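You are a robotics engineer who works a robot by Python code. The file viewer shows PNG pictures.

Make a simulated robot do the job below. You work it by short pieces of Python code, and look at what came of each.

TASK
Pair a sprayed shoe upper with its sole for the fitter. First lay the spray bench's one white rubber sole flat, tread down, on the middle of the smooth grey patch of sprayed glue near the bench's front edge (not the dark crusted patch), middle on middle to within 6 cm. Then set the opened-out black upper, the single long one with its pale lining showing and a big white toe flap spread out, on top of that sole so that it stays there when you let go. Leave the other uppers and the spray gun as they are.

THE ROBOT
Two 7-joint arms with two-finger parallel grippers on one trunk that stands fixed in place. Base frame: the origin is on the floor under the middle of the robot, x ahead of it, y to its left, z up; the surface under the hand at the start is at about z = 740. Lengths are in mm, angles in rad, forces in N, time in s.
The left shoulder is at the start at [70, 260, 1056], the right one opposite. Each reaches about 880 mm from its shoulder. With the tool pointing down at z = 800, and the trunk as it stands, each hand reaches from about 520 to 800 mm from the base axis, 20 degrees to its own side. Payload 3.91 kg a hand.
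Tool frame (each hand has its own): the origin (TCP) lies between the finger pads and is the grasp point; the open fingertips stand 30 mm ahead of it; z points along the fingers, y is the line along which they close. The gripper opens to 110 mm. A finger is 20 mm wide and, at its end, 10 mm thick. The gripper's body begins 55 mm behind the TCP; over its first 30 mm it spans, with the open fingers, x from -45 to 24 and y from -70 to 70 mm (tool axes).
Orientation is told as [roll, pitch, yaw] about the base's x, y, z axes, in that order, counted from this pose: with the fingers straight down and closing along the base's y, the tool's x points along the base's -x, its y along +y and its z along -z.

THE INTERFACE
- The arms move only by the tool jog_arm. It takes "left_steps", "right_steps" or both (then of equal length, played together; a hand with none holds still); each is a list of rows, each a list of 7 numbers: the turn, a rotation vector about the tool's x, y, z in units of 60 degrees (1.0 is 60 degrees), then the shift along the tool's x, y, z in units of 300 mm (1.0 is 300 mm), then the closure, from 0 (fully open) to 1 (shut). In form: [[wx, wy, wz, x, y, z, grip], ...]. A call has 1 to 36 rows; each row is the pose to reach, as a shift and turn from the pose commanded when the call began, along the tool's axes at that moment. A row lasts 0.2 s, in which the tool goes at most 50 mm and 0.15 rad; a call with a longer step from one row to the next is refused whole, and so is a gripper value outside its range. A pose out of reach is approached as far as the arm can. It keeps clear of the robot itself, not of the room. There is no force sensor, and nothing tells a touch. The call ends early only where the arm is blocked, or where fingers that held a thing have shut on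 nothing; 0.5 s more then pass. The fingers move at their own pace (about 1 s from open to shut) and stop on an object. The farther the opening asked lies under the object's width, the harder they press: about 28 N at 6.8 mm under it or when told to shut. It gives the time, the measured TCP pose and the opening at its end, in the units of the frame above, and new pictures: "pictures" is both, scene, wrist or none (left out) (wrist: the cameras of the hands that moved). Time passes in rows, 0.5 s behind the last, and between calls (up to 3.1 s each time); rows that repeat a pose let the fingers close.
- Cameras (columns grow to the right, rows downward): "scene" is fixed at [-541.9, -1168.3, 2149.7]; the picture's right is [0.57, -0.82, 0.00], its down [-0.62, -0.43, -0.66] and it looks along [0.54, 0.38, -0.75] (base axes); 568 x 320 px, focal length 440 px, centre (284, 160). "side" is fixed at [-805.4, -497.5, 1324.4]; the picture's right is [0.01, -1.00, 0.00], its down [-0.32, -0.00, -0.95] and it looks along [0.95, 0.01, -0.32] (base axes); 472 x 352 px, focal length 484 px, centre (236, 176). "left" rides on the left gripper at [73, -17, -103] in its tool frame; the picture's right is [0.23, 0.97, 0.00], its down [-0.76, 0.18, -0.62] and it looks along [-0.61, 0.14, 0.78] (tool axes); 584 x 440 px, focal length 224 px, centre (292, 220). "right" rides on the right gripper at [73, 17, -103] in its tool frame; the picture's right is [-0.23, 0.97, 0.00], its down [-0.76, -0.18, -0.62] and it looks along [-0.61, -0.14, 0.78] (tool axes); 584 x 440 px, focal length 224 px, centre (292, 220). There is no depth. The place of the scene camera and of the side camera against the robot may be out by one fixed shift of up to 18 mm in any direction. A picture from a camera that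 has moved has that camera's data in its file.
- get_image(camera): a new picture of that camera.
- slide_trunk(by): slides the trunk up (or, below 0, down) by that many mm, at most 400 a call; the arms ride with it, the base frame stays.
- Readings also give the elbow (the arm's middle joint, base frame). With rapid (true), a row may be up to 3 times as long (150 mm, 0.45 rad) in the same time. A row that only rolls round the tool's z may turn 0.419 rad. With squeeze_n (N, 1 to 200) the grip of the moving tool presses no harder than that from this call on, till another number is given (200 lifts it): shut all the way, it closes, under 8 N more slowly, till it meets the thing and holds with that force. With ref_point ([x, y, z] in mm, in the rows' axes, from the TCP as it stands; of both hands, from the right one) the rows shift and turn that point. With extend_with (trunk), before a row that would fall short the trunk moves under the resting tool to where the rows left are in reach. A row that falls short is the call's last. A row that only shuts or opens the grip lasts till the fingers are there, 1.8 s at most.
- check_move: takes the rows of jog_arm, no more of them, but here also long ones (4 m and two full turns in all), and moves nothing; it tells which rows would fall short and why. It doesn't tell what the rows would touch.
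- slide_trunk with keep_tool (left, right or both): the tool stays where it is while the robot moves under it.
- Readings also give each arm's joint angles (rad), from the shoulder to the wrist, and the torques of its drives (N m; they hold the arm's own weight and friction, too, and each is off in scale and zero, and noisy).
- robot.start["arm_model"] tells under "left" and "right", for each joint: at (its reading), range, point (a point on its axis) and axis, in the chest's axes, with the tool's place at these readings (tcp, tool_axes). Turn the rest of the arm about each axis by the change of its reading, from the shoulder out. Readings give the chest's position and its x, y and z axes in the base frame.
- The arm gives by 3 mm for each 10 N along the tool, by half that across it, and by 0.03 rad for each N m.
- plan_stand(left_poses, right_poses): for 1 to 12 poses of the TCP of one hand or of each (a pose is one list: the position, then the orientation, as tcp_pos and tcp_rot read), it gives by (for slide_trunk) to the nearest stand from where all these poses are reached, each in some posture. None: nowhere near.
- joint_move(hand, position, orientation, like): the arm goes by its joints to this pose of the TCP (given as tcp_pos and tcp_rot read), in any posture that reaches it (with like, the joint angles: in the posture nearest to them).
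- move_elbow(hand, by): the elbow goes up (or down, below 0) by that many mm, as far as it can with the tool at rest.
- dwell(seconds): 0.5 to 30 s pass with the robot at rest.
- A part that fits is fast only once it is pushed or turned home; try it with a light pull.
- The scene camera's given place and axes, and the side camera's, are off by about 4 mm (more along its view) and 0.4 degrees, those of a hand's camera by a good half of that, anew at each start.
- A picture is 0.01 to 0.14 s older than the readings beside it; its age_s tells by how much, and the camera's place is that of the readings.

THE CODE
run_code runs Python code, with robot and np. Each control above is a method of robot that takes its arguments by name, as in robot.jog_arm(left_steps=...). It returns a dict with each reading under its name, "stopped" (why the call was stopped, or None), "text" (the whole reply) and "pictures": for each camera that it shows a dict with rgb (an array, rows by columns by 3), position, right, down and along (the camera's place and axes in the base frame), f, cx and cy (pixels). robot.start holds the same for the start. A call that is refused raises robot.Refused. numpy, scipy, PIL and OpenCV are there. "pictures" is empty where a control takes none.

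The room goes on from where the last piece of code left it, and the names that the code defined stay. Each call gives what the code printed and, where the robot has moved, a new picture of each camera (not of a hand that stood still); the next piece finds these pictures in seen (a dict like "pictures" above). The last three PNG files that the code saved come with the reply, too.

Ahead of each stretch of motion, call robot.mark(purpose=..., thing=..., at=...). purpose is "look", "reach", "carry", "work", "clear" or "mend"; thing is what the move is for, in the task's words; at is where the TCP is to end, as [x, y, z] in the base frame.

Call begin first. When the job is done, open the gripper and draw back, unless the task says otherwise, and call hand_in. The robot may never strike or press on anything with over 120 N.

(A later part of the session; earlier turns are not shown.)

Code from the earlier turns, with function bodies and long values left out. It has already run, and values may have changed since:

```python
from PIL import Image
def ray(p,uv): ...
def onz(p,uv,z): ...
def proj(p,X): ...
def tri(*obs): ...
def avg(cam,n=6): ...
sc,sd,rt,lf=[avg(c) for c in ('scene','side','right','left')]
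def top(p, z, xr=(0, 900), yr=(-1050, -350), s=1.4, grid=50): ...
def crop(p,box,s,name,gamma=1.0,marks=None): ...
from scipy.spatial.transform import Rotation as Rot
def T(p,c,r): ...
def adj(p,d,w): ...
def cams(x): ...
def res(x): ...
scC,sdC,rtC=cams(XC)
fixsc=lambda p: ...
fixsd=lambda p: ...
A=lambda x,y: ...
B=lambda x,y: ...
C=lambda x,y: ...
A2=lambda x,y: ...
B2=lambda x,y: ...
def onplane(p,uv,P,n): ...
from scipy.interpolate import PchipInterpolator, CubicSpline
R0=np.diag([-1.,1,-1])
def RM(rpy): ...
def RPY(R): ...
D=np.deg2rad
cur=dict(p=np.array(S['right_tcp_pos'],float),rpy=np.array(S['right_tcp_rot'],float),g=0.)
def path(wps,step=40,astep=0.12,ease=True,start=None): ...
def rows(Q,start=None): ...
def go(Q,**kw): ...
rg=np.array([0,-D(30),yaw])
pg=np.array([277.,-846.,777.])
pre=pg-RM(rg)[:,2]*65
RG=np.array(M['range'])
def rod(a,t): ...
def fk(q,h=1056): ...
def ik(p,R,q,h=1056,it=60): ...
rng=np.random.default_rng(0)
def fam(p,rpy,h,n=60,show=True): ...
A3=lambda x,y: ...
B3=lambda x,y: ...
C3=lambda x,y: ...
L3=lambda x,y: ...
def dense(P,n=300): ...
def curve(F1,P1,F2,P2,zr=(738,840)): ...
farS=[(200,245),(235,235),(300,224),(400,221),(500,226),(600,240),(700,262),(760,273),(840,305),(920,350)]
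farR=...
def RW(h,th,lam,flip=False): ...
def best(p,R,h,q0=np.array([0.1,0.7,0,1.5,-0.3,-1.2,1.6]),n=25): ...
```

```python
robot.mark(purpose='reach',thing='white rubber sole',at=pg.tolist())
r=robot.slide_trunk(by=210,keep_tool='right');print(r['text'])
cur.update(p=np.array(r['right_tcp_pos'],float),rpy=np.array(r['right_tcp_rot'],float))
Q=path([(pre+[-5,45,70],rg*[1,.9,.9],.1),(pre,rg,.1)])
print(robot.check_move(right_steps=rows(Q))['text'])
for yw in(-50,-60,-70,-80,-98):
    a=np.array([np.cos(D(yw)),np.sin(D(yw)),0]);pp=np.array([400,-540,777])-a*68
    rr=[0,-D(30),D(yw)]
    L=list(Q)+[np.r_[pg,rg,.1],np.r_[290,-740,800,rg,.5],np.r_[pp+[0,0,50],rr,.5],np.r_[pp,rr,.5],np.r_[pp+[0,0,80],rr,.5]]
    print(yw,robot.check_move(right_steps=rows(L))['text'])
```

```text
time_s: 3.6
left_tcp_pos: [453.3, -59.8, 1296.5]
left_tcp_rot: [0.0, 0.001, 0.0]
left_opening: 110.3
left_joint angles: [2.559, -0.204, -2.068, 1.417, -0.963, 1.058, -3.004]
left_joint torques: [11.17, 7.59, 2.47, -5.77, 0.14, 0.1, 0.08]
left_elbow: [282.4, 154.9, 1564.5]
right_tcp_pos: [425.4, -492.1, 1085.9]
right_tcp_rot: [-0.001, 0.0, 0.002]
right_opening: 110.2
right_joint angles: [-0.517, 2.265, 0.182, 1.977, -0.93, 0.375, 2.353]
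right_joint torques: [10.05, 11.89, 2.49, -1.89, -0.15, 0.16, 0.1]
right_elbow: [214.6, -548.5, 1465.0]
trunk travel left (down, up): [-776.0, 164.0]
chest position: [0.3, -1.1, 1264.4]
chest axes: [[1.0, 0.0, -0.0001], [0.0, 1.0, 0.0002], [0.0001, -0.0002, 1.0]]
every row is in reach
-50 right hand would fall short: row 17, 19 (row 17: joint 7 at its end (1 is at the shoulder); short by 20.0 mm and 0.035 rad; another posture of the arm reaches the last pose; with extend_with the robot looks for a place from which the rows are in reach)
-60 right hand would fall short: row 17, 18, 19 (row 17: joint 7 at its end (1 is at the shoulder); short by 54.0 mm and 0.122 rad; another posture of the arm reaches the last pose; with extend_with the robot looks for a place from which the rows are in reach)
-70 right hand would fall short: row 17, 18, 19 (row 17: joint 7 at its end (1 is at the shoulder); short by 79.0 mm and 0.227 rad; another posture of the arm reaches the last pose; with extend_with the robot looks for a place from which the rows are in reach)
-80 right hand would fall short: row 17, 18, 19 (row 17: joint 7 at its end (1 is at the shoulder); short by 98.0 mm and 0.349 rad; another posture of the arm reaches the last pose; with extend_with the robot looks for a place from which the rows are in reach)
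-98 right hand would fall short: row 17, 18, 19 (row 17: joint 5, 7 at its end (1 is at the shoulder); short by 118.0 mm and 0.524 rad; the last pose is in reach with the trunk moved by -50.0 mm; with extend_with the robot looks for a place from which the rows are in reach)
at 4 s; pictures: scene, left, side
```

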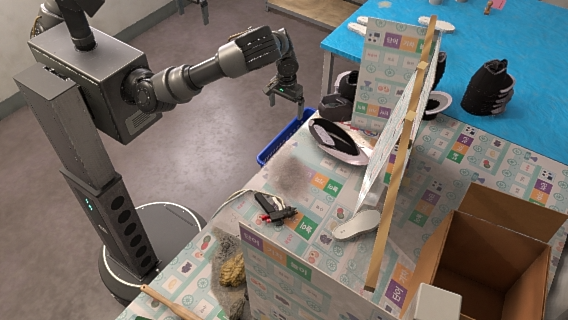

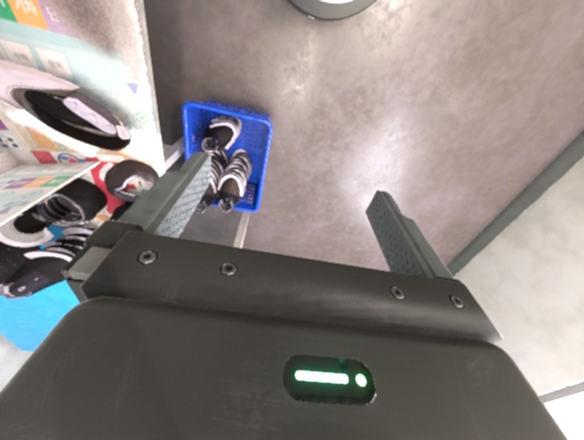

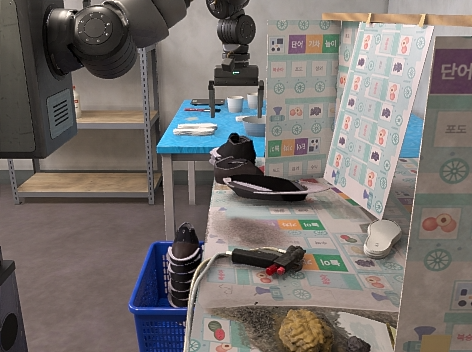

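```python
lf2=avg('left');crop(lf2,(0,50,170,230),6,'a.png',0.7)
H=1265;qn=np.array(r['right_joint angles'])
pre2=pg-RM(rg)[:,2]*100+[0,20,0]
print(pre2)
def track(q,poses,h):
    out=[]
    for P in poses:
        q,ok=ik(P[:3],RM(P[3:6]),q,h if np.isscalar(h) else h[len(out)]);out.append((q,ok))
    return out
yw=-70;a=np.array([np.cos(D(yw)),np.sin(D(yw)),0]);pp=np.array([400,-540,777])-a*68;rr=np.array([0,-D(30),D(yw)])
QQ=path([(pg,rg,0),([290,-740,800],rg,0),(pp+[0,0,50],rr,0),(pp,rr,0)],start=dict(p=pre2,rpy=rg,g=0))
for q0 in([-.3,1.4,-.6,1.4,0,.2,1.8],[-.5,1.2,.1,1.4,-.7,0,1.2],[-.45,.9,.5,1.4,-1,-.3,.8],[-.3,.7,.8,1.4,-1,-.6,.4],[0,.5,1.2,1.4,-.8,-1.1,-.2]):
    q1,ok=ik(pre2,RM(rg),np.array(q0),H);print(ok,np.round(q1,2),np.round(fk(q1,H)[2][3]))
    print(np.round([fk(qn+(q1-qn)*t,H)[0] for t in np.linspace(0,1,7)]).tolist())
    o=track(q1,QQ,H);print('  end',np.round(o[-1][0],2),all(k for _,k in o),np.round(fk(o[-1][0],H)[2][3]))
```

```text
[ 230.80602337 -806.86582838  863.60254038]
True [-0.73  1.79 -0.97  1.36  0.59  0.06  2.24] [ 121. -635. 1296.]
[[427.0, -492.0, 1085.0], [435.0, -536.0, 1031.0], [427.0, -592.0, 980.0], [401.0, -654.0, 934.0], [356.0, -714.0, 898.0], [297.0, -767.0, 874.0], [231.0, -807.0, 864.0]]
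  end [-1.15  1.86 -0.03  2.08 -0.17 -0.95  3.  ] False [ 179. -623. 1280.]
True [-1.12  1.11  0.83  1.34 -0.69  0.02  1.31] [ -54. -609. 1183.]
[[427.0, -492.0, 1085.0], [454.0, -503.0, 1046.0], [468.0, -535.0, 1010.0], [460.0, -587.0, 973.0], [422.0, -657.0, 933.0], [347.0, -734.0, 894.0], [231.0, -807.0, 864.0]]
  end [ 0.06  0.75 -0.25  1.79 -1.47 -1.36  3.  ] False [ 116. -513.  986.]
True [-0.77  0.97  0.95  1.27 -1.03 -0.19  1.04] [ -52. -586. 1114.]
[[427.0, -492.0, 1085.0], [464.0, -517.0, 1068.0], [483.0, -564.0, 1051.0], [474.0, -629.0, 1026.0], [430.0, -702.0, 986.0], [349.0, -767.0, 931.0], [231.0, -807.0, 864.0]]
  end [ 0.06  0.75 -0.25  1.79 -1.47 -1.36  3.  ] False [ 116. -513.  986.]
True [-0.43  0.84  1.18  1.18 -1.32 -0.51  0.78] [ -16. -561. 1051.]
[[427.0, -492.0, 1085.0], [480.0, -532.0, 1097.0], [503.0, -598.0, 1108.0], [486.0, -681.0, 1099.0], [428.0, -761.0, 1055.0], [338.0, -810.0, 974.0], [231.0, -807.0, 864.0]]
  end [ 0.06  0.75 -0.25  1.79 -1.47 -1.36  3.  ] False [ 116. -513.  986.]
True [ 0.43  0.67  2.01  1.12 -1.45 -1.71 -0.16] [ 173. -518. 1006.]
[[427.0, -492.0, 1085.0], [539.0, -544.0, 1211.0], [534.0, -662.0, 1357.0], [421.0, -812.0, 1405.0], [281.0, -922.0, 1300.0], [207.0, -927.0, 1084.0], [231.0, -807.0, 864.0]]
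  end [-0.14  0.42  0.17  1.92 -0.73 -1.63  1.89] True [  51. -420.  921.]
at 4 s; pictures: a.png
```

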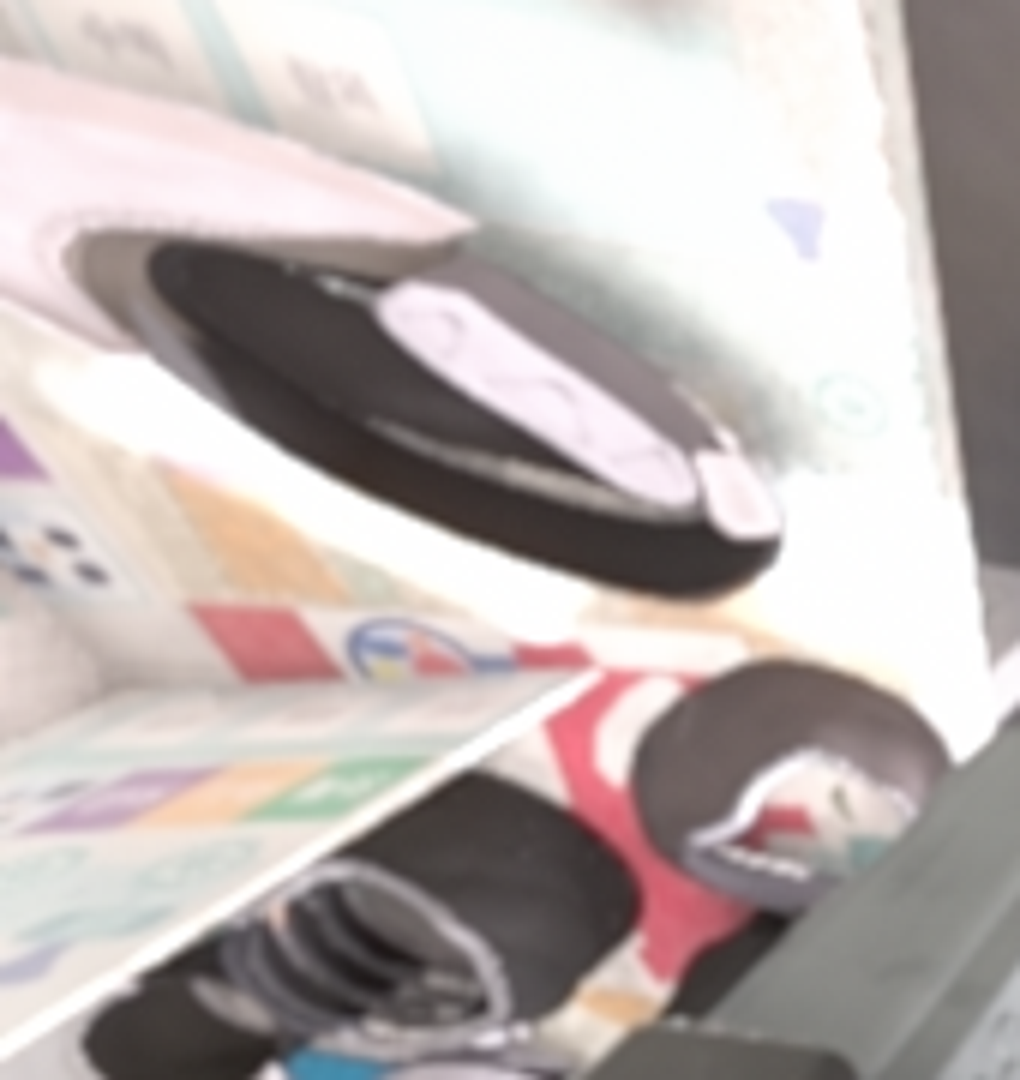

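```python
robot.mark(purpose='reach',thing='white rubber sole',at=pg.tolist())
r=go(Q)
```

```text
aim [ 246.974 -833.563  833.292    0.      -0.524   -0.393    0.1  ] rows 14 stopped None
time_s 6.9
right_tcp_pos [247.9, -832.7, 832.2]
right_tcp_rot [0.002, -0.52, -0.398]
right_opening 99.0
right_joint angles [0.567, 1.609, -1.852, 1.176, 0.204, 0.234, 1.995]
right_joint torques [0.49, 21.26, 0.8, -2.63, 0.58, -0.1, 0.05]
right_elbow [73.0, -637.3, 1247.9]
right joints allow a turn about the tool's z of [1.047, -4.887]
chest position [-0.9, 0.1, 1267.1]
at 7 s; pictures: scene, right, side
```

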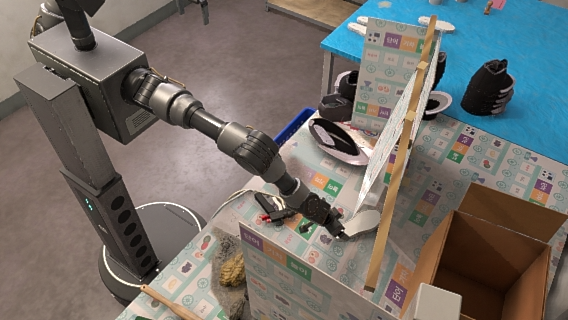

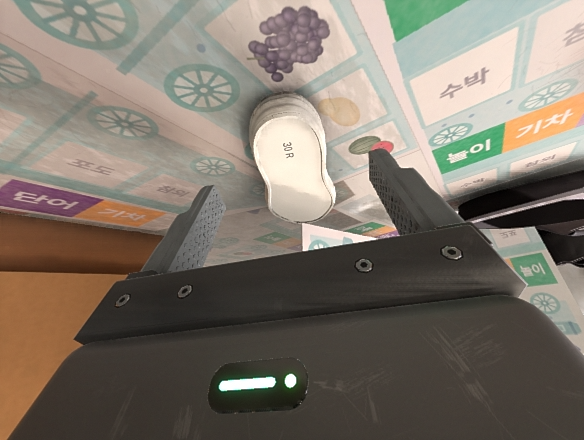

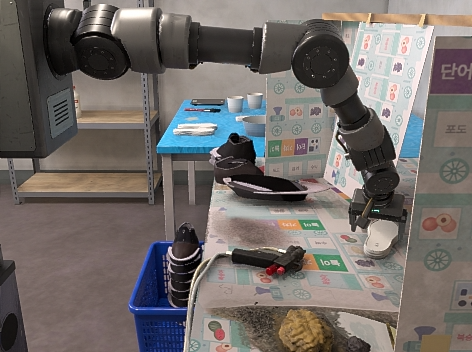

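```python
r1=avg('right',4)
crop(r1,(220,70,420,250),5,'a.png')
Image.fromarray(top(r1,766,(200,500),(-1000,-740),3.5,grid=20)).save('b.png')
Image.fromarray(top(r1,742,(200,560),(-940,-620),3,grid=20)).save('c.png')
print('corner',tri((r1,(302,223)),C(66,246),B(805,399)))
print('text',tri((r1,(288.5,150.5)),C(125,153)),tri((r1,(288.5,150.5)),(rt,(125/3,153/3))))
print('green2',tri((r1,(395,41)),C(294,68)),tri((r1,(395,41)),(rt,(98,68/3))))
```

```text
corner (array([ 312.1, -860.9,  817.3]), [2.3, 0.3, 2.4])
text (array([ 280.2, -848.1,  762.6]), [0.7, 0.7]) (array([ 278. , -847.2,  764.9]), [1.1, 1.1])
green2 (array([ 266.9, -754.2,  739.2]), [1.6, 1.6]) (array([ 264.8, -754.3,  741.3]), [1.2, 1.2])
at 7 s; pictures: a.png, b.png, c.png
```

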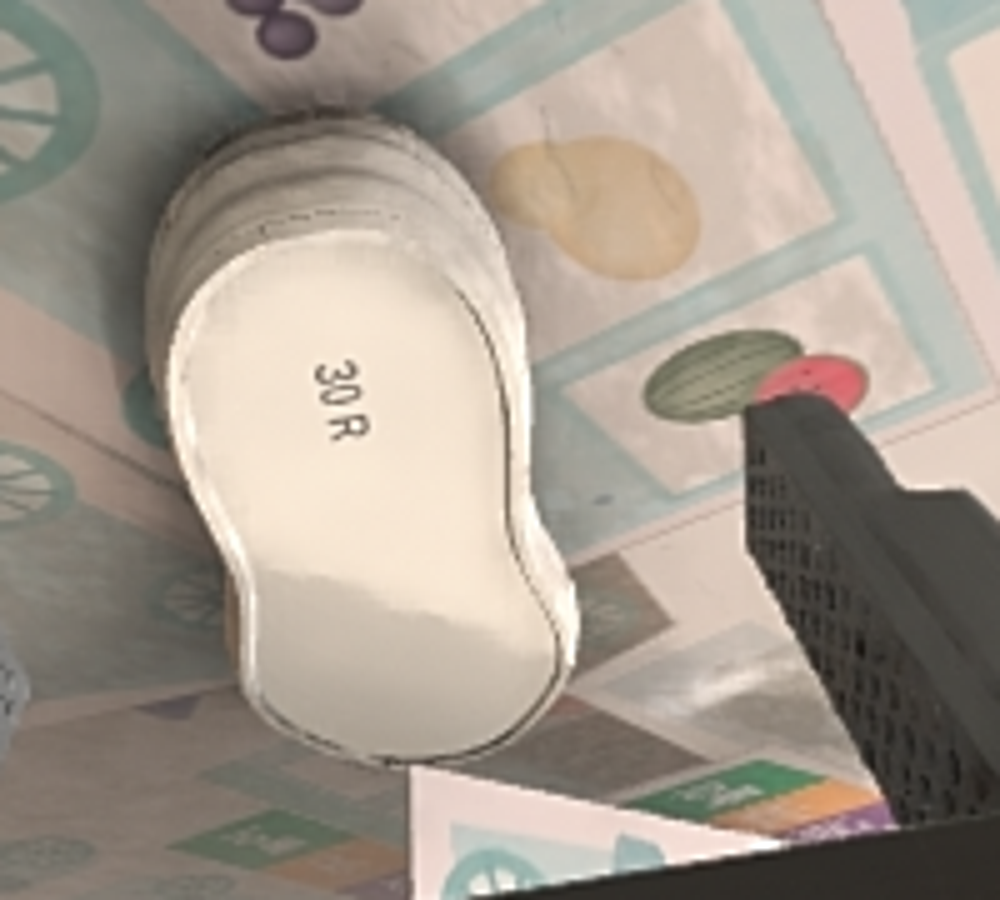

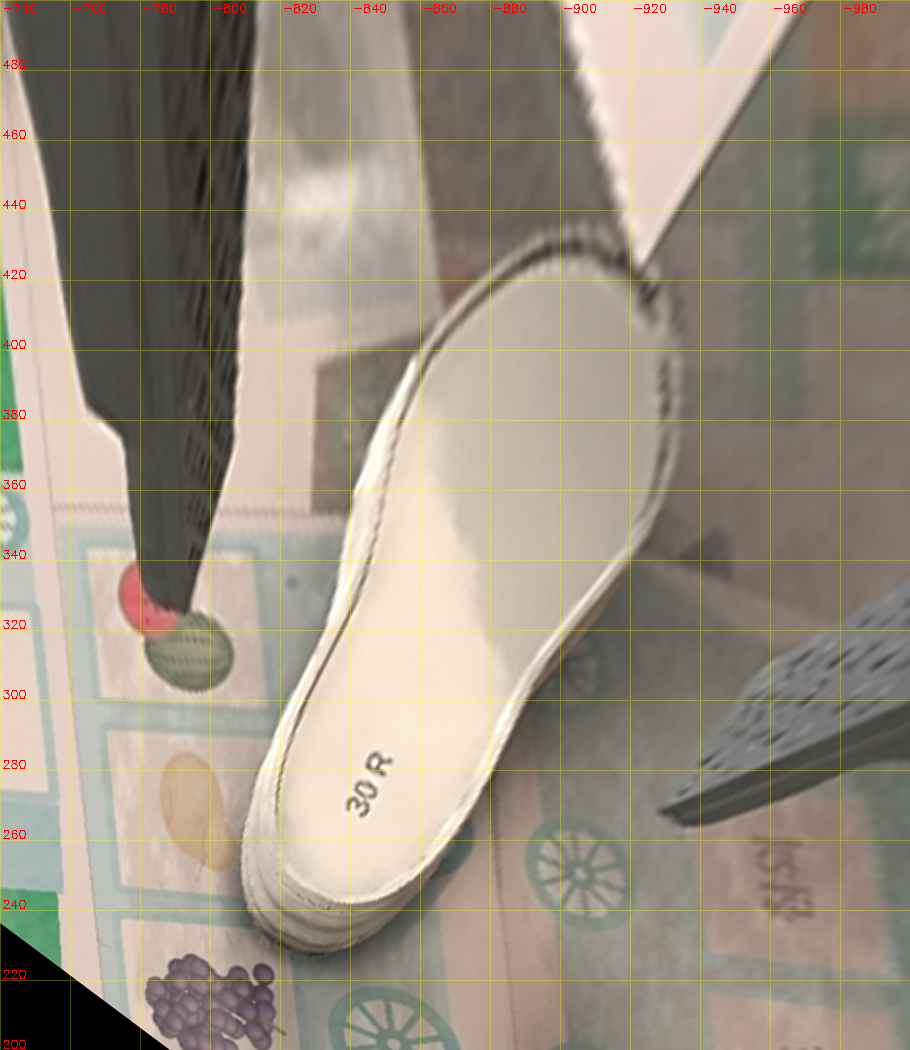

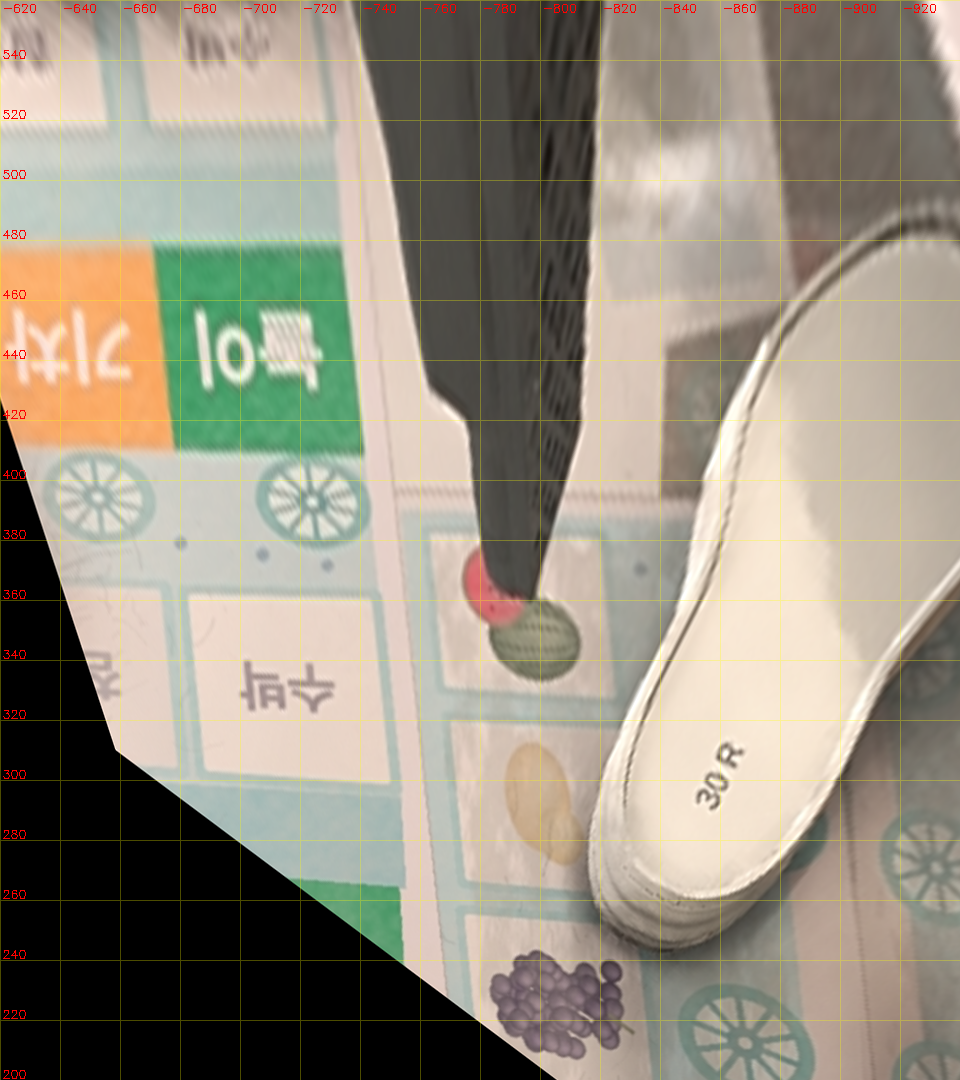

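```python
pg=np.array([278.,-849.,776.]);rg=np.array([0,-D(30),D(-23.5)])
robot.mark(purpose='reach',thing='white rubber sole',at=pg.tolist())
Q=path([(pg,rg,.1)],step=25)
Q=np.vstack([Q,np.r_[pg,rg,1]])
r=go(Q)
```

```text
aim [ 278.    -849.     776.       0.      -0.524   -0.41     1.   ] rows 5 stopped None
time_s 9.2
right_tcp_pos [278.5, -850.7, 775.5]
right_tcp_rot [0.003, -0.524, -0.411]
right_opening 62.8
right_joint angles [0.482, 1.379, -1.847, 0.834, 0.276, 0.319, 2.129]
right_joint torques [1.98, 21.21, 0.08, -3.46, 0.65, -0.06, 0.11]
right_elbow [108.8, -625.9, 1171.3]
right joints allow a turn about the tool's z of [1.047, -5.411]
chest position [-1.0, 0.4, 1267.1]
at 9 s; pictures: scene, right, side
```

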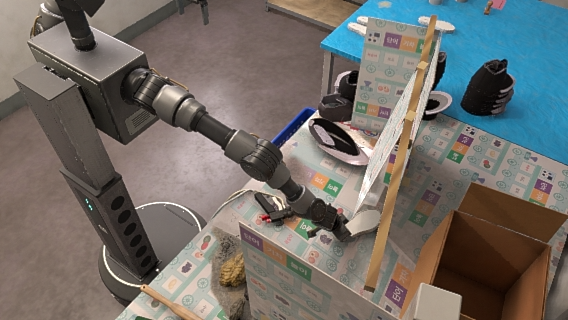

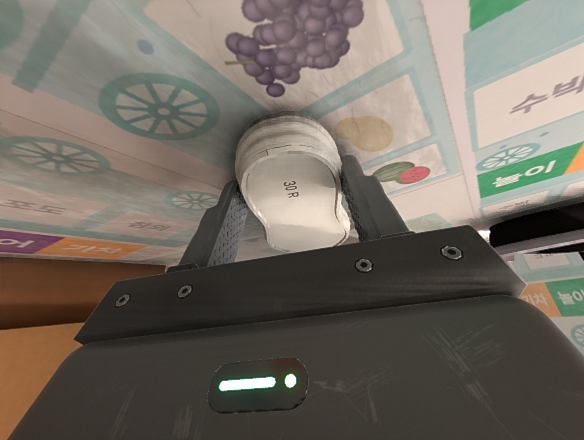

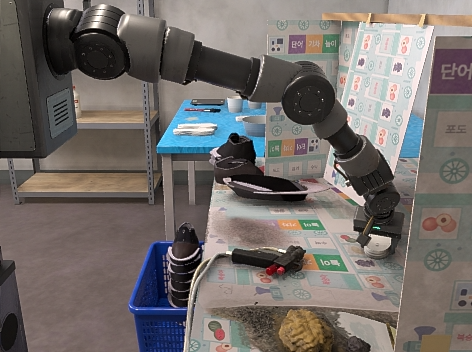

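```python
r2=avg('right',3)
def carry(yw,dz=22):
    a=np.array([np.cos(D(yw)),np.sin(D(yw)),0]);pp=np.array([402,-540,776])-a*66
    rr=np.array([0,-D(30),D(yw)])
    return path([([271,-838,794],rg,1),([281,-720,801],rg,1),([330,-590,826],(rg+rr)/2,1),(pp+[0,0,dz],rr,1)],step=30),pp,rr
for yw in(-40,-50,-60,-70,-80):
    Q,pp,rr=carry(yw)
    print(yw,len(Q),robot.check_move(right_steps=rows(list(Q)+[np.r_[pp,rr,1],np.r_[pp+[0,0,70],rr,1]]))['text'])
```

```text
-40 15 every row is in reach
-50 15 right hand would fall short: row 17 (row 17: joint 5, 7 at its end (1 is at the shoulder); short by 32.0 mm and 0.0 rad; another posture of the arm reaches the last pose; with extend_with the robot looks for a place from which the rows are in reach)
-60 15 right hand would fall short: row 14, 15, 16, 17 (row 14: joint 5, 7 at its end (1 is at the shoulder); short by 19.0 mm and 0.052 rad; another posture of the arm reaches the last pose; with extend_with the robot looks for a place from which the rows are in reach)
-70 15 right hand would fall short: row 13, 14, 15, 16, 17 (row 13: joint 5, 7 at its end (1 is at the shoulder); short by 28.0 mm and 0.087 rad; another posture of the arm reaches the last pose; with extend_with the robot looks for a place from which the rows are in reach)
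-80 16 right hand would fall short: row 13, 14, 15, 16, 17, 18 (row 13: joint 5, 7 at its end (1 is at the shoulder); short by 28.0 mm and 0.105 rad; another posture of the arm reaches the last pose; with extend_with the robot looks for a place from which the rows are in reach)
at 9 s; pictures: scene, side
```

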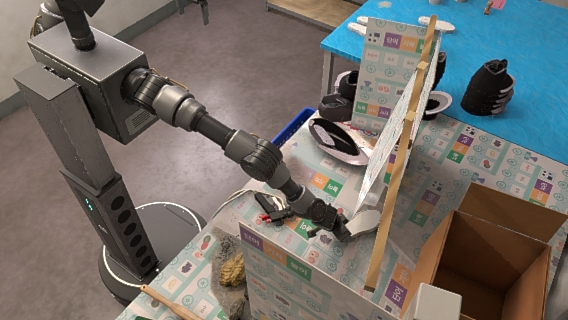

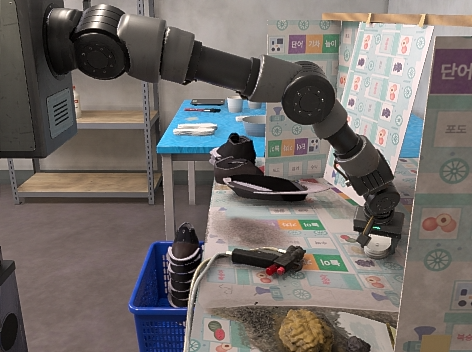

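```python
def selfm(q,p,R,h,n=70,sgn=-1):
    out=[];prev=None
    for i in range(n):
        x,Rx,pts,axs=fk(q,h);J=np.r_[np.cross(axs,x-pts).T/300,axs.T];v=np.linalg.svd(J)[2][-1]
        if prev is None: v*=sgn*np.sign(fk(q+v*.01,h)[2][3][2]-pts[3][2])
        else: v*=np.sign(v@prev)
        prev=v;q2,ok=ik(p,R,q+v*.06,h);out.append(np.r_[q,pts[3]])
        if not ok or (q2<RG[:,0]).any() or (q2>RG[:,1]).any(): break
        q=q2
    return np.round(out,2)
qn=np.array(r['right_joint angles']);H=1267
for pm,yw in(([330,-590,826],-38),([345,-520,815],-42)):
    rm=np.array([0,-D(30),D(yw)])
    Q=path([([271,-838,794],rg,1),([281,-720,801],rg,1),(pm,rm,1)],step=30)
    q=track(qn,Q,H)[-1][0]
    print(selfm(q,np.array(pm,float),RM(rm),H)[::5])
```

```text
[[   0.76    1.54   -1.68    1.99   -0.3    -0.75    2.31   97.33 -637.11 1233.63]
 [   0.55    1.54   -1.46    1.99   -0.31   -0.75    2.3    95.42 -637.12 1232.29]
 [   0.34    1.54   -1.24    1.99   -0.31   -0.75    2.3    93.46 -637.12 1230.91]
 [   0.14    1.53   -1.03    1.99   -0.32   -0.75    2.29   91.29 -637.08 1229.14]
 [  -0.07    1.53   -0.81    1.99   -0.33   -0.75    2.29   88.51 -637.02 1227.12]
 [  -0.27    1.52   -0.59    1.99   -0.35   -0.75    2.28   84.51 -636.84 1223.96]
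 [  -0.47    1.49   -0.37    1.99   -0.37   -0.76    2.26   77.43 -636.32 1217.97]
 [  -0.63    1.43   -0.14    1.99   -0.44   -0.76    2.22   61.52 -634.15 1203.62]
 [  -0.68    1.3     0.06    1.98   -0.57   -0.79    2.14   30.79 -624.79 1169.71]
 [  -0.64    1.13    0.21    1.97   -0.73   -0.82    2.03    1.61 -605.16 1124.65]
 [  -0.57    0.97    0.34    1.96   -0.89   -0.87    1.92  -16.54 -577.05 1077.09]
 [  -0.48    0.81    0.47    1.95   -1.06   -0.92    1.82  -22.07 -542.64 1030.96]
 [  -0.38    0.66    0.6     1.94   -1.22   -0.98    1.72  -14.35 -504.65  989.33]
 [  -0.27    0.52    0.74    1.92   -1.37   -1.06    1.62    5.62 -465.87  954.68]]
[[   0.81    1.37   -1.65    2.08   -0.58   -0.98    2.64  144.04 -624.8  1192.86]
 [   0.62    1.37   -1.42    2.08   -0.61   -0.99    2.61  133.87 -624.98 1184.71]
 [   0.43    1.37   -1.2     2.08   -0.65   -0.99    2.59  123.72 -624.51 1175.87]
 [   0.24    1.35   -0.97    2.08   -0.69   -1.      2.56  112.65 -623.27 1165.63]
 [   0.06    1.32   -0.74    2.07   -0.73   -1.01    2.53   99.55 -620.78 1152.88]
 [  -0.11    1.26   -0.5     2.07   -0.79   -1.02    2.48   83.24 -615.6  1134.95]
 [  -0.24    1.17   -0.27    2.07   -0.88   -1.04    2.42   62.63 -605.1  1109.15]
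 [  -0.31    1.04   -0.06    2.06   -0.99   -1.07    2.33   40.08 -585.42 1073.94]
 [  -0.33    0.88    0.12    2.06   -1.13   -1.11    2.22   22.01 -555.1  1033.17]
 [  -0.31    0.72    0.29    2.05   -1.26   -1.15    2.11   13.76 -516.14  992.6 ]
 [  -0.26    0.56    0.45    2.04   -1.41   -1.21    2.     17.48 -471.87  956.49]
 [  -0.23    0.49    0.52    2.03   -1.47   -1.23    1.95   22.97 -451.05  942.41]
 [  -0.23    0.49    0.52    2.03   -1.47   -1.23    1.95   22.96 -451.05  942.42]
 [  -0.23    0.49    0.52    2.03   -1.47   -1.23    1.95   22.96 -451.05  942.42]]
at 9 s; pictures: none, as the robot has not moved
```

```python
L4=lambda x,y:(lf2,(x/6,50+y/6))
print('far wall lower edge\n',curve(C3,[(300,405),(410,423),(500,434),(650,433),(750,421),(850,400)],L4,[(170,320),(250,375),(370,430),(450,468),(550,500),(640,520),(690,518)],(715,800)))
print('far rim\n',curve(C3,farR[2:9],L4,[(140,320),(220,400),(300,455),(400,505),(500,548),(600,583),(690,598),(750,582),(780,545)]))
def bestC(p,R,h,q0,n=14):
    b=(-1,None)
    for i in range(n):
        q,ok=ik(np.array(p,float),R,np.clip(np.array(q0)+rng.normal(0,.3,7),RG[:,0],RG[:,1]),h,50)
        if ok and q[2]<-1.0:
            m=np.minimum(q-RG[:,0],RG[:,1]-q).min()
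            if m>b[0]: b=(m,q)
    return (float(round(b[0],2)),np.round(b[1],2).tolist(),np.round(fk(b[1],h)[2][3]).tolist()) if b[1] is not None else None
for h in(1060,1120,1170):
    for th,lam in[(0,20),(15,10),(15,15),(15,20),(25,5),(25,10),(25,15),(35,5),(35,10),(35,15)]:
        print(h,th,lam,bestC([710,-560,795],RW(-98,th,lam,1),h,[1.5,.45,-2.2,.5,-1.1,.3,.3]))
for h in(1120,1170,1220,1267):
  for ps in(-25,-42):
    off=Rot.from_euler('z',D(ps+100)).apply([45,40,0])
    print('place',h,ps,bestC(np.array([400,-540,820])+off,RW(ps+2,25,4,1),h,[1.2,1.2,-1.9,2,-.8,-.6,0]))
```

```text
far wall lower edge
 [[ 646.2 -688.   777.     1.3]
 [ 705.9 -686.3  715.     0.5]
 [ 717.2 -657.7  715.5    0.1]
 [ 717.9 -603.7  729.     0. ]
 [ 720.1 -569.8  729.5    0.1]
 [ 709.5 -534.2  741.5    0.1]]
far rim
 [[ 711.7 -480.   798.5    0.2]
 [ 719.7 -507.8  797.     0.1]
 [ 719.2 -538.   797.     0.1]
 [ 703.7 -580.1  805.5    0. ]
 [ 681.4 -618.   816.     0. ]
 [ 684.7 -652.2  796.     0.4]
 [ 698.7 -685.7  762.5    0. ]]
1060 0 20 (0.47, [1.64, 0.61, -2.09, 0.51, -0.99, 0.39, 0.23], [396.0, -455.0, 1067.0])
1060 15 10 None
1060 15 15 (0.17, [1.59, 0.39, -2.39, 0.27, -1.07, 0.47, 0.3], [429.0, -384.0, 1045.0])
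1060 15 20 (0.42, [1.67, 0.57, -2.14, 0.64, -1.05, 0.1, 0.37], [403.0, -442.0, 1075.0])
1060 25 5 None
1060 25 10 None
1060 25 15 (0.11, [1.57, 0.32, -2.46, 0.25, -1.11, 0.36, 0.36], [435.0, -361.0, 1035.0])
1060 35 5 None
1060 35 10 None
1060 35 15 (0.02, [1.49, 0.34, -1.32, 0.06, -1.07, -0.77, -0.3], [436.0, -358.0, 1037.0])
1120 0 20 (0.41, [1.52, 0.58, -2.14, 0.44, -0.86, 0.44, 0.28], [400.0, -444.0, 1086.0])
1120 15 10 None
1120 15 15 (0.04, [1.48, 0.37, -2.52, 0.26, -0.89, 0.56, 0.47], [426.0, -380.0, 1063.0])
1120 15 20 (0.47, [1.51, 0.54, -2.01, 0.5, -1.0, 0.05, 0.28], [408.0, -430.0, 1086.0])
1120 25 5 None
1120 25 10 None
1120 25 15 (0.05, [1.38, 0.41, -1.01, 0.08, -0.91, -0.8, -0.53], [424.0, -386.0, 1068.0])
1120 35 5 None
1120 35 10 None
1120 35 15 (0.08, [1.35, 0.37, -1.11, 0.12, -0.86, -0.9, -0.45], [427.0, -370.0, 1055.0])
1170 0 20 (0.26, [1.4, 0.5, -2.28, 0.29, -0.69, 0.58, 0.41], [405.0, -421.0, 1090.0])
1170 15 10 None
1170 15 15 None
1170 15 20 (0.31, [1.42, 0.46, -2.25, 0.39, -0.83, 0.24, 0.43], [414.0, -405.0, 1100.0])
1170 25 5 None
1170 25 10 None
1170 25 15 None
1170 35 5 None
1170 35 10 None
1170 35 15 None
place 1120 -25 (0.16, [1.88, 1.52, -2.15, 2.35, -1.12, -0.55, -0.44], [117.0, -637.0, 1117.0])
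place 1120 -42 (0.18, [1.97, 1.3, -2.32, 2.34, -1.21, -0.61, 0.1], [192.0, -618.0, 1149.0])
place 1170 -25 (0.25, [0.65, 1.5, -1.07, 2.26, -0.96, -0.65, -0.6], [115.0, -635.0, 1135.0])
place 1170 -42 (0.26, [1.37, 1.34, -1.78, 2.25, -1.19, -0.73, -0.03], [183.0, -621.0, 1140.0])
place 1220 -25 (0.35, [1.0, 1.46, -1.65, 2.16, -0.67, -0.7, -0.75], [131.0, -632.0, 1178.0])
place 1220 -42 (0.37, [1.04, 1.32, -1.59, 2.14, -1.01, -0.81, -0.2], [178.0, -618.0, 1156.0])
place 1267 -25 (0.46, [0.79, 1.39, -1.58, 2.06, -0.48, -0.72, -0.89], [139.0, -627.0, 1198.0])
place 1267 -42 (0.48, [0.71, 1.27, -1.34, 2.03, -0.85, -0.86, -0.4], [166.0, -613.0, 1166.0])
at 9 s; pictures: none, as the robot has not moved
```

```python
Q,pp,rr=carry(-42,dz=20)
robot.mark(purpose='carry',thing='white rubber sole',at=pp.tolist())
r=go(Q)
```

```text
aim [ 352.952 -495.837  796.       0.      -0.524   -0.733    1.   ] rows 15 stopped None
time_s 12.7
right_tcp_pos [353.8, -498.5, 794.7]
right_tcp_rot [0.003, -0.52, -0.737]
right_opening 62.8
right_joint angles [0.775, 1.285, -1.625, 2.046, -0.621, -1.025, 2.693]
right_joint torques [5.79, 11.05, 2.54, 2.77, 0.15, -0.32, 0.13]
right_elbow [165.7, -615.2, 1170.2]
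right joints allow a turn about the tool's z of [0.349, -5.934]
chest position [-0.8, 0.2, 1267.0]
at 13 s; pictures: scene, right, side
```

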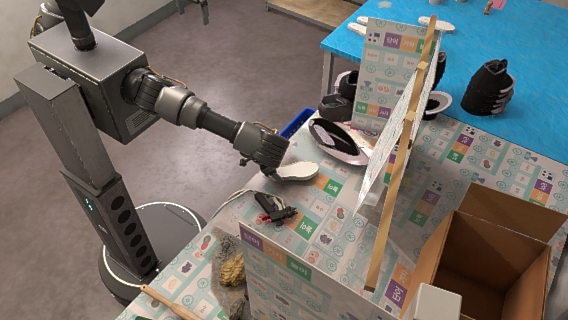

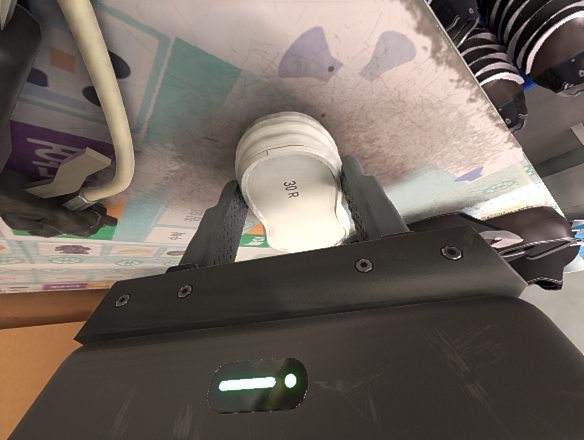

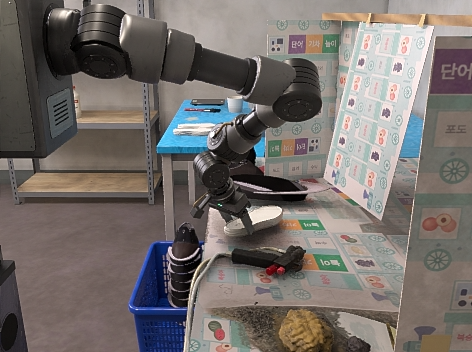

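```python
r3=avg('right',3)
robot.mark(purpose='carry',thing='white rubber sole',at=pp.tolist())
r=go(np.array([np.r_[pp+[0,0,10],rr,1],np.r_[pp+[0,0,3],rr,1],np.r_[pp+[0,0,.3],rr,1]]))
robot.mark(purpose='clear',thing='white rubber sole',at=pp.tolist())
r=go(np.array([np.r_[pp+[0,0,.3],rr,.15]]))
s1=fixsc(avg('scene',3))
Image.fromarray(top(s1,765,(240,600),(-700,-380),3,grid=20)).save('a.png')
crop(r3,(400,170,584,320),6,'b.png',.6)
```

```text
aim [ 352.952 -495.837  776.3      0.      -0.524   -0.733    1.   ] rows 3 stopped None
time_s 13.7
right_tcp_pos [353.7, -495.5, 776.1]
right_tcp_rot [0.002, -0.525, -0.737]
right_opening 62.8
right_joint angles [0.735, 1.257, -1.644, 2.0, -0.504, -1.035, 2.613]
right_joint torques [6.0, 11.11, 2.27, 3.29, 0.21, -0.32, 0.12]
right_elbow [165.3, -611.5, 1160.9]
right joints allow a turn about the tool's z of [0.349, -5.934]
chest position [-0.9, 0.3, 1267.0]
aim [ 352.952 -495.837  776.3      0.      -0.524   -0.733    0.15 ] rows 1 stopped None
time_s 14.4
right_tcp_pos [353.8, -495.7, 775.8]
right_tcp_rot [0.002, -0.524, -0.737]
right_opening 93.8
right_joint angles [0.733, 1.257, -1.644, 1.998, -0.503, -1.033, 2.611]
right_joint torques [6.33, 11.51, 1.99, 2.95, 0.19, -0.2, 0.11]
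right_elbow [165.3, -611.5, 1160.9]
right joints allow a turn about the tool's z of [0.349, -5.934]
chest position [-0.9, 0.3, 1267.0]
at 14 s; pictures: scene, right, side, a.png, b.png
```

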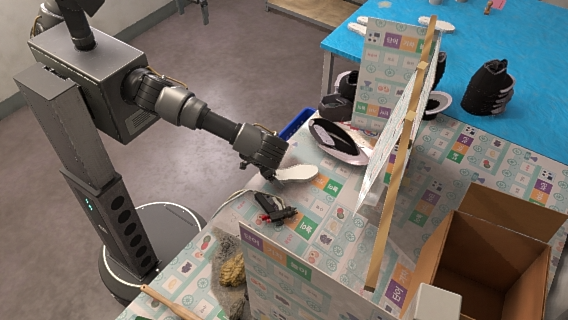

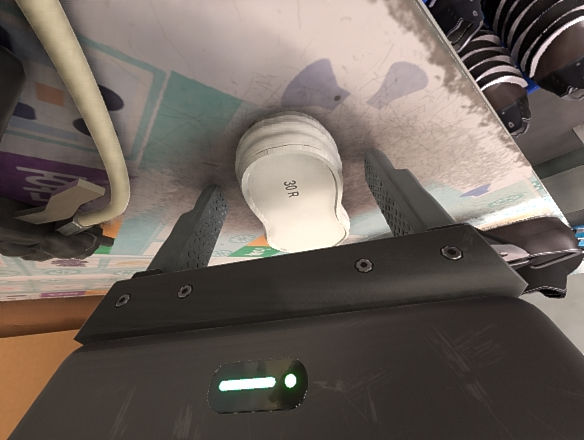

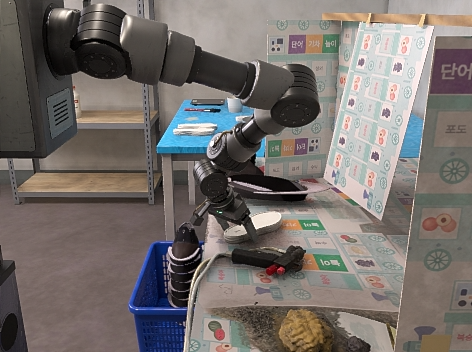

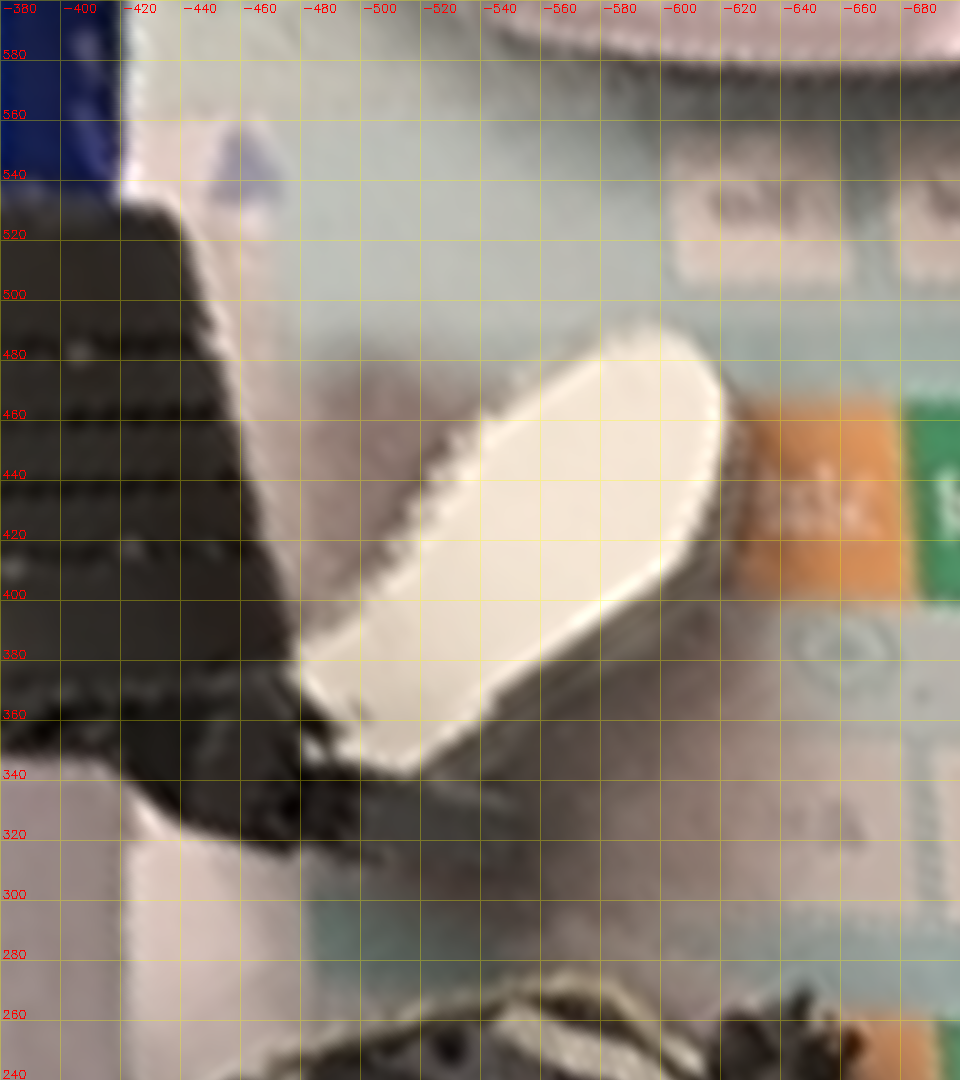

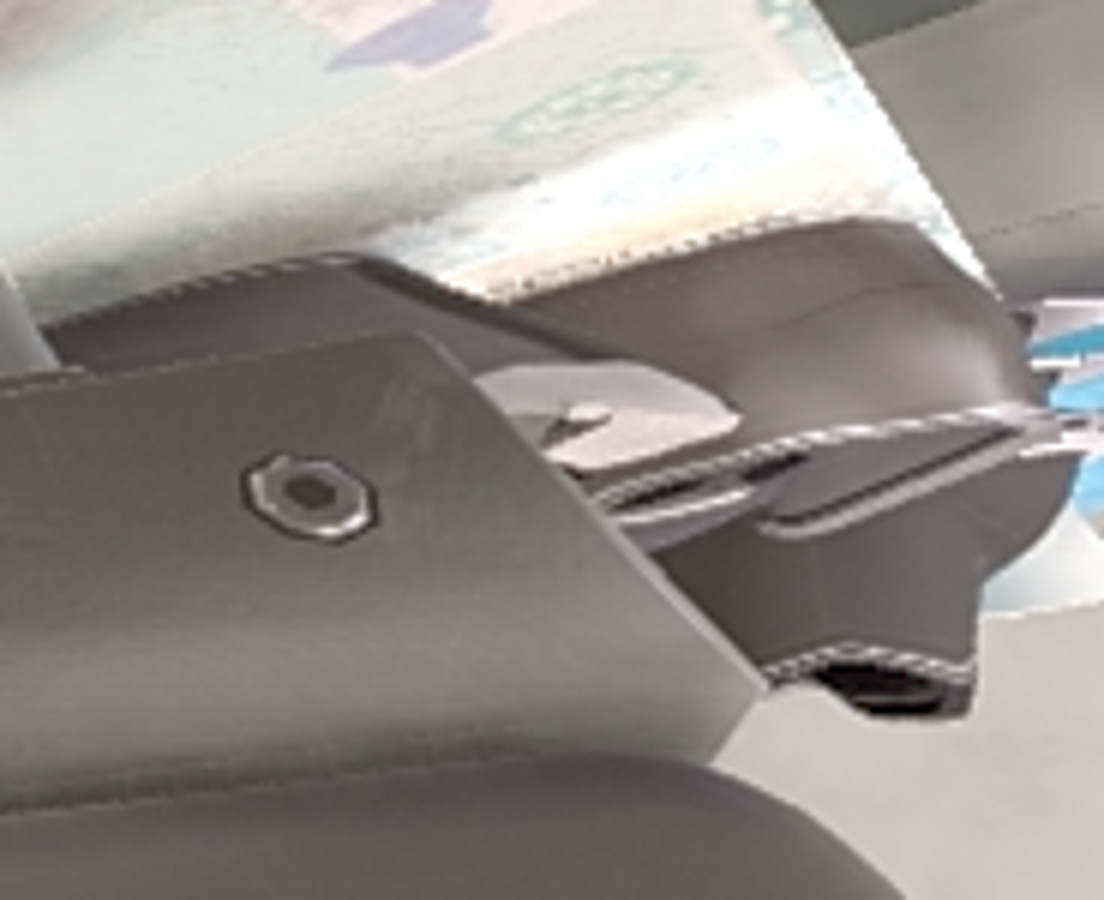

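```python
ru=RPY(RW(-95,20,15,1));print(np.rad2deg(ru))
pu=np.array([650.,-525,905])
Q=path([(pp+[5,0,55],rr+[0,D(6),D(3)],.15),([470,-505,895],np.array([ru[0]*.4,D(-15),D(15)]),.3),(pu,ru,.55)],step=42,astep=.135)
c=robot.check_move(right_steps=rows(Q))['text'];print(len(Q),c)
if c.startswith('every'):
    robot.mark(purpose='reach',thing='opened-out black upper',at=[712,-540,795])
    r=go(Q)
    r4=avg('right',4);crop(r4,(80,0,500,300),3,'a.png',.6)
```

```text
[-15.91526586  19.29099714  79.61847964]
20 every row is in reach
aim [ 650.    -525.     905.      -0.278    0.337    1.39     0.55 ] rows 20 stopped None
time_s 19.0
right_tcp_pos [652.2, -528.4, 907.0]
right_tcp_rot [-0.277, 0.336, 1.389]
right_opening 49.8
right_joint angles [1.443, 0.689, -1.784, 0.941, -1.164, -0.328, 0.398]
right_joint torques [17.29, 1.27, 2.26, -0.43, 0.01, -0.18, 0.07]
right_elbow [377.7, -477.2, 1219.8]
right joints allow a turn about the tool's z of [6.283, -3.665]
chest position [-1.1, 0.1, 1266.9]
at 19 s; pictures: scene, right, side, a.png
```

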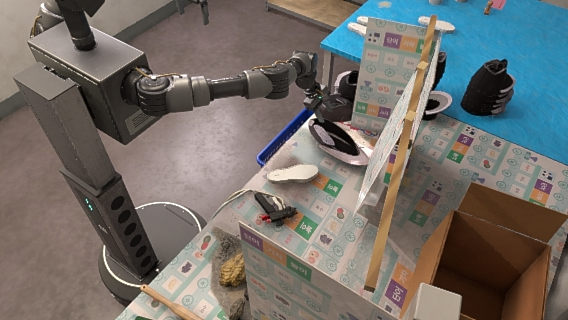

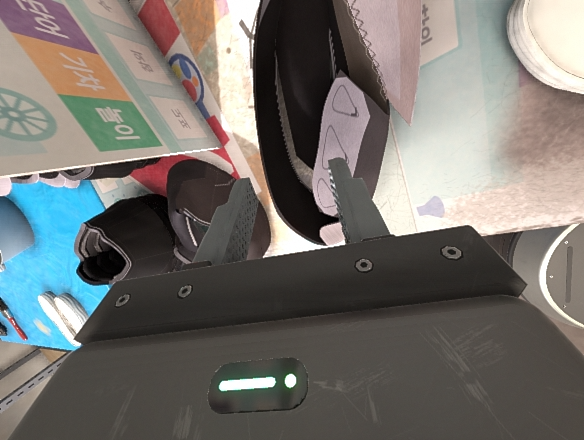

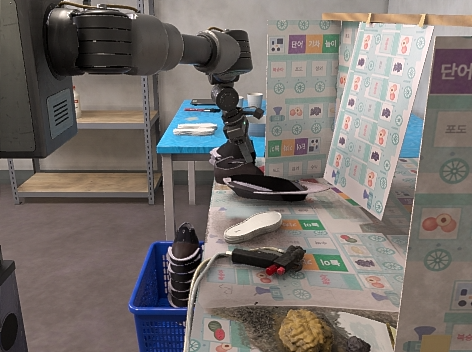

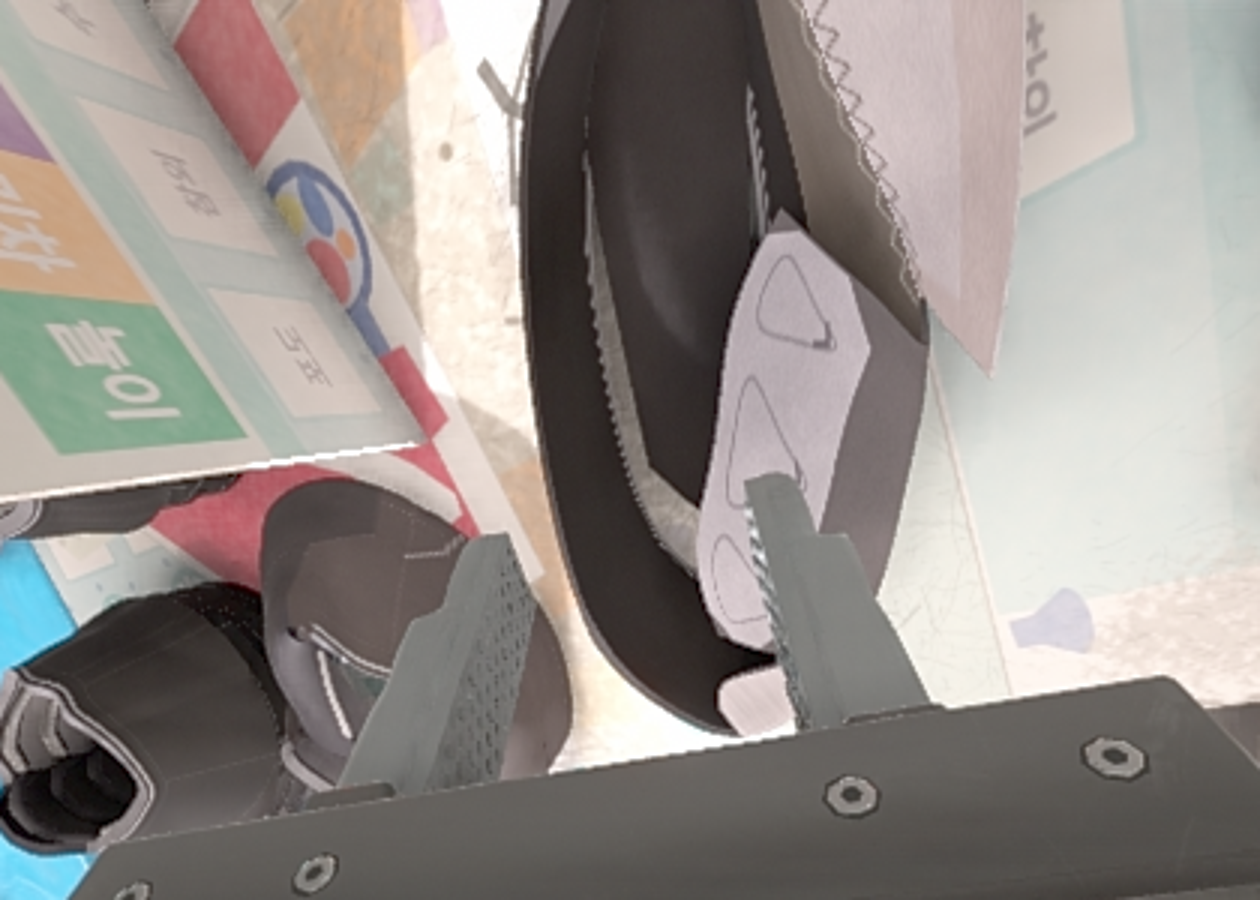

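```python
print(r4['position'])
E=lambda x,y:(r4,(80+x/3,y/3))
rim4=[(545,0),(528,80),(521,200),(524,330),(537,450),(562,560),(595,640),(650,700),(725,735)]
low4=[(600,30),(586,150),(586,250),(600,370),(630,480),(660,545),(697,578)]
print('rim vs side\n',curve(E,rim4,B3,farS))
print('rim vs rt\n',curve(E,rim4,C3,farR))
print('low vs rt\n',curve(E,low4,C3,[(225,365),(300,400),(410,423),(500,434),(650,433),(750,421),(850,400)],(715,800)))
g=dict(r4);g['rgb']=255*(r4['rgb']/255)**.55
Image.fromarray(top(g,741,(530,830),(-760,-420),3,grid=20)).save('a.png')
Image.fromarray(top(g,800,(530,830),(-760,-420),3,grid=20)).save('b.png')
s2=fixsc(avg('scene',4));d2=fixsd(avg('side',4))
Image.fromarray(np.hstack([top(s2,764,(280,520),(-640,-440),3,grid=20),top(d2,764,(280,520),(-640,-440),3,grid=20)])).save('c.png')
```

```text
[ 601.5 -555.5 1021.3]
rim vs side
 [[ 672.8 -688.6  788.     0.1]
 [ 683.2 -671.3  792.5    0.1]
 [ 696.3 -643.5  794.     0.1]
 [ 707.5 -607.8  798.     0.1]
 [ 715.9 -570.5  800.5    0.1]
 [ 720.2 -531.5  801.     0.1]
 [ 718.1 -499.1  800.5    0.1]
 [ 704.3 -471.2  799.5    0. ]
 [ 675.6 -457.1  809.5    1.8]]
rim vs rt
 [[ 679.2 -700.5  767.     0.1]
 [ 690.7 -681.9  771.5    0. ]
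 [ 699.9 -646.8  785.5    0.1]
 [ 712.  -610.   788.5    0.1]
 [ 722.3 -571.3  788.     0.1]
 [ 725.9 -530.3  790.5    0.1]
 [ 721.5 -497.4  794.     0.1]
 [ 725.8 -453.5  753.     0. ]
 [ 680.7 -450.4  795.     0.1]]
low vs rt
 [[ 668.9 -694.6  749.     0.1]
 [ 685.9 -666.1  746.5    0.1]
 [ 697.3 -637.1  744.5    0. ]
 [ 705.3 -595.   746.     0.1]
 [ 706.2 -550.4  747.     0.1]
 [ 693.6 -523.6  769.     3.6]
 [ 672.8 -513.1  799.5    7. ]]
at 19 s; pictures: a.png, b.png, c.png
```

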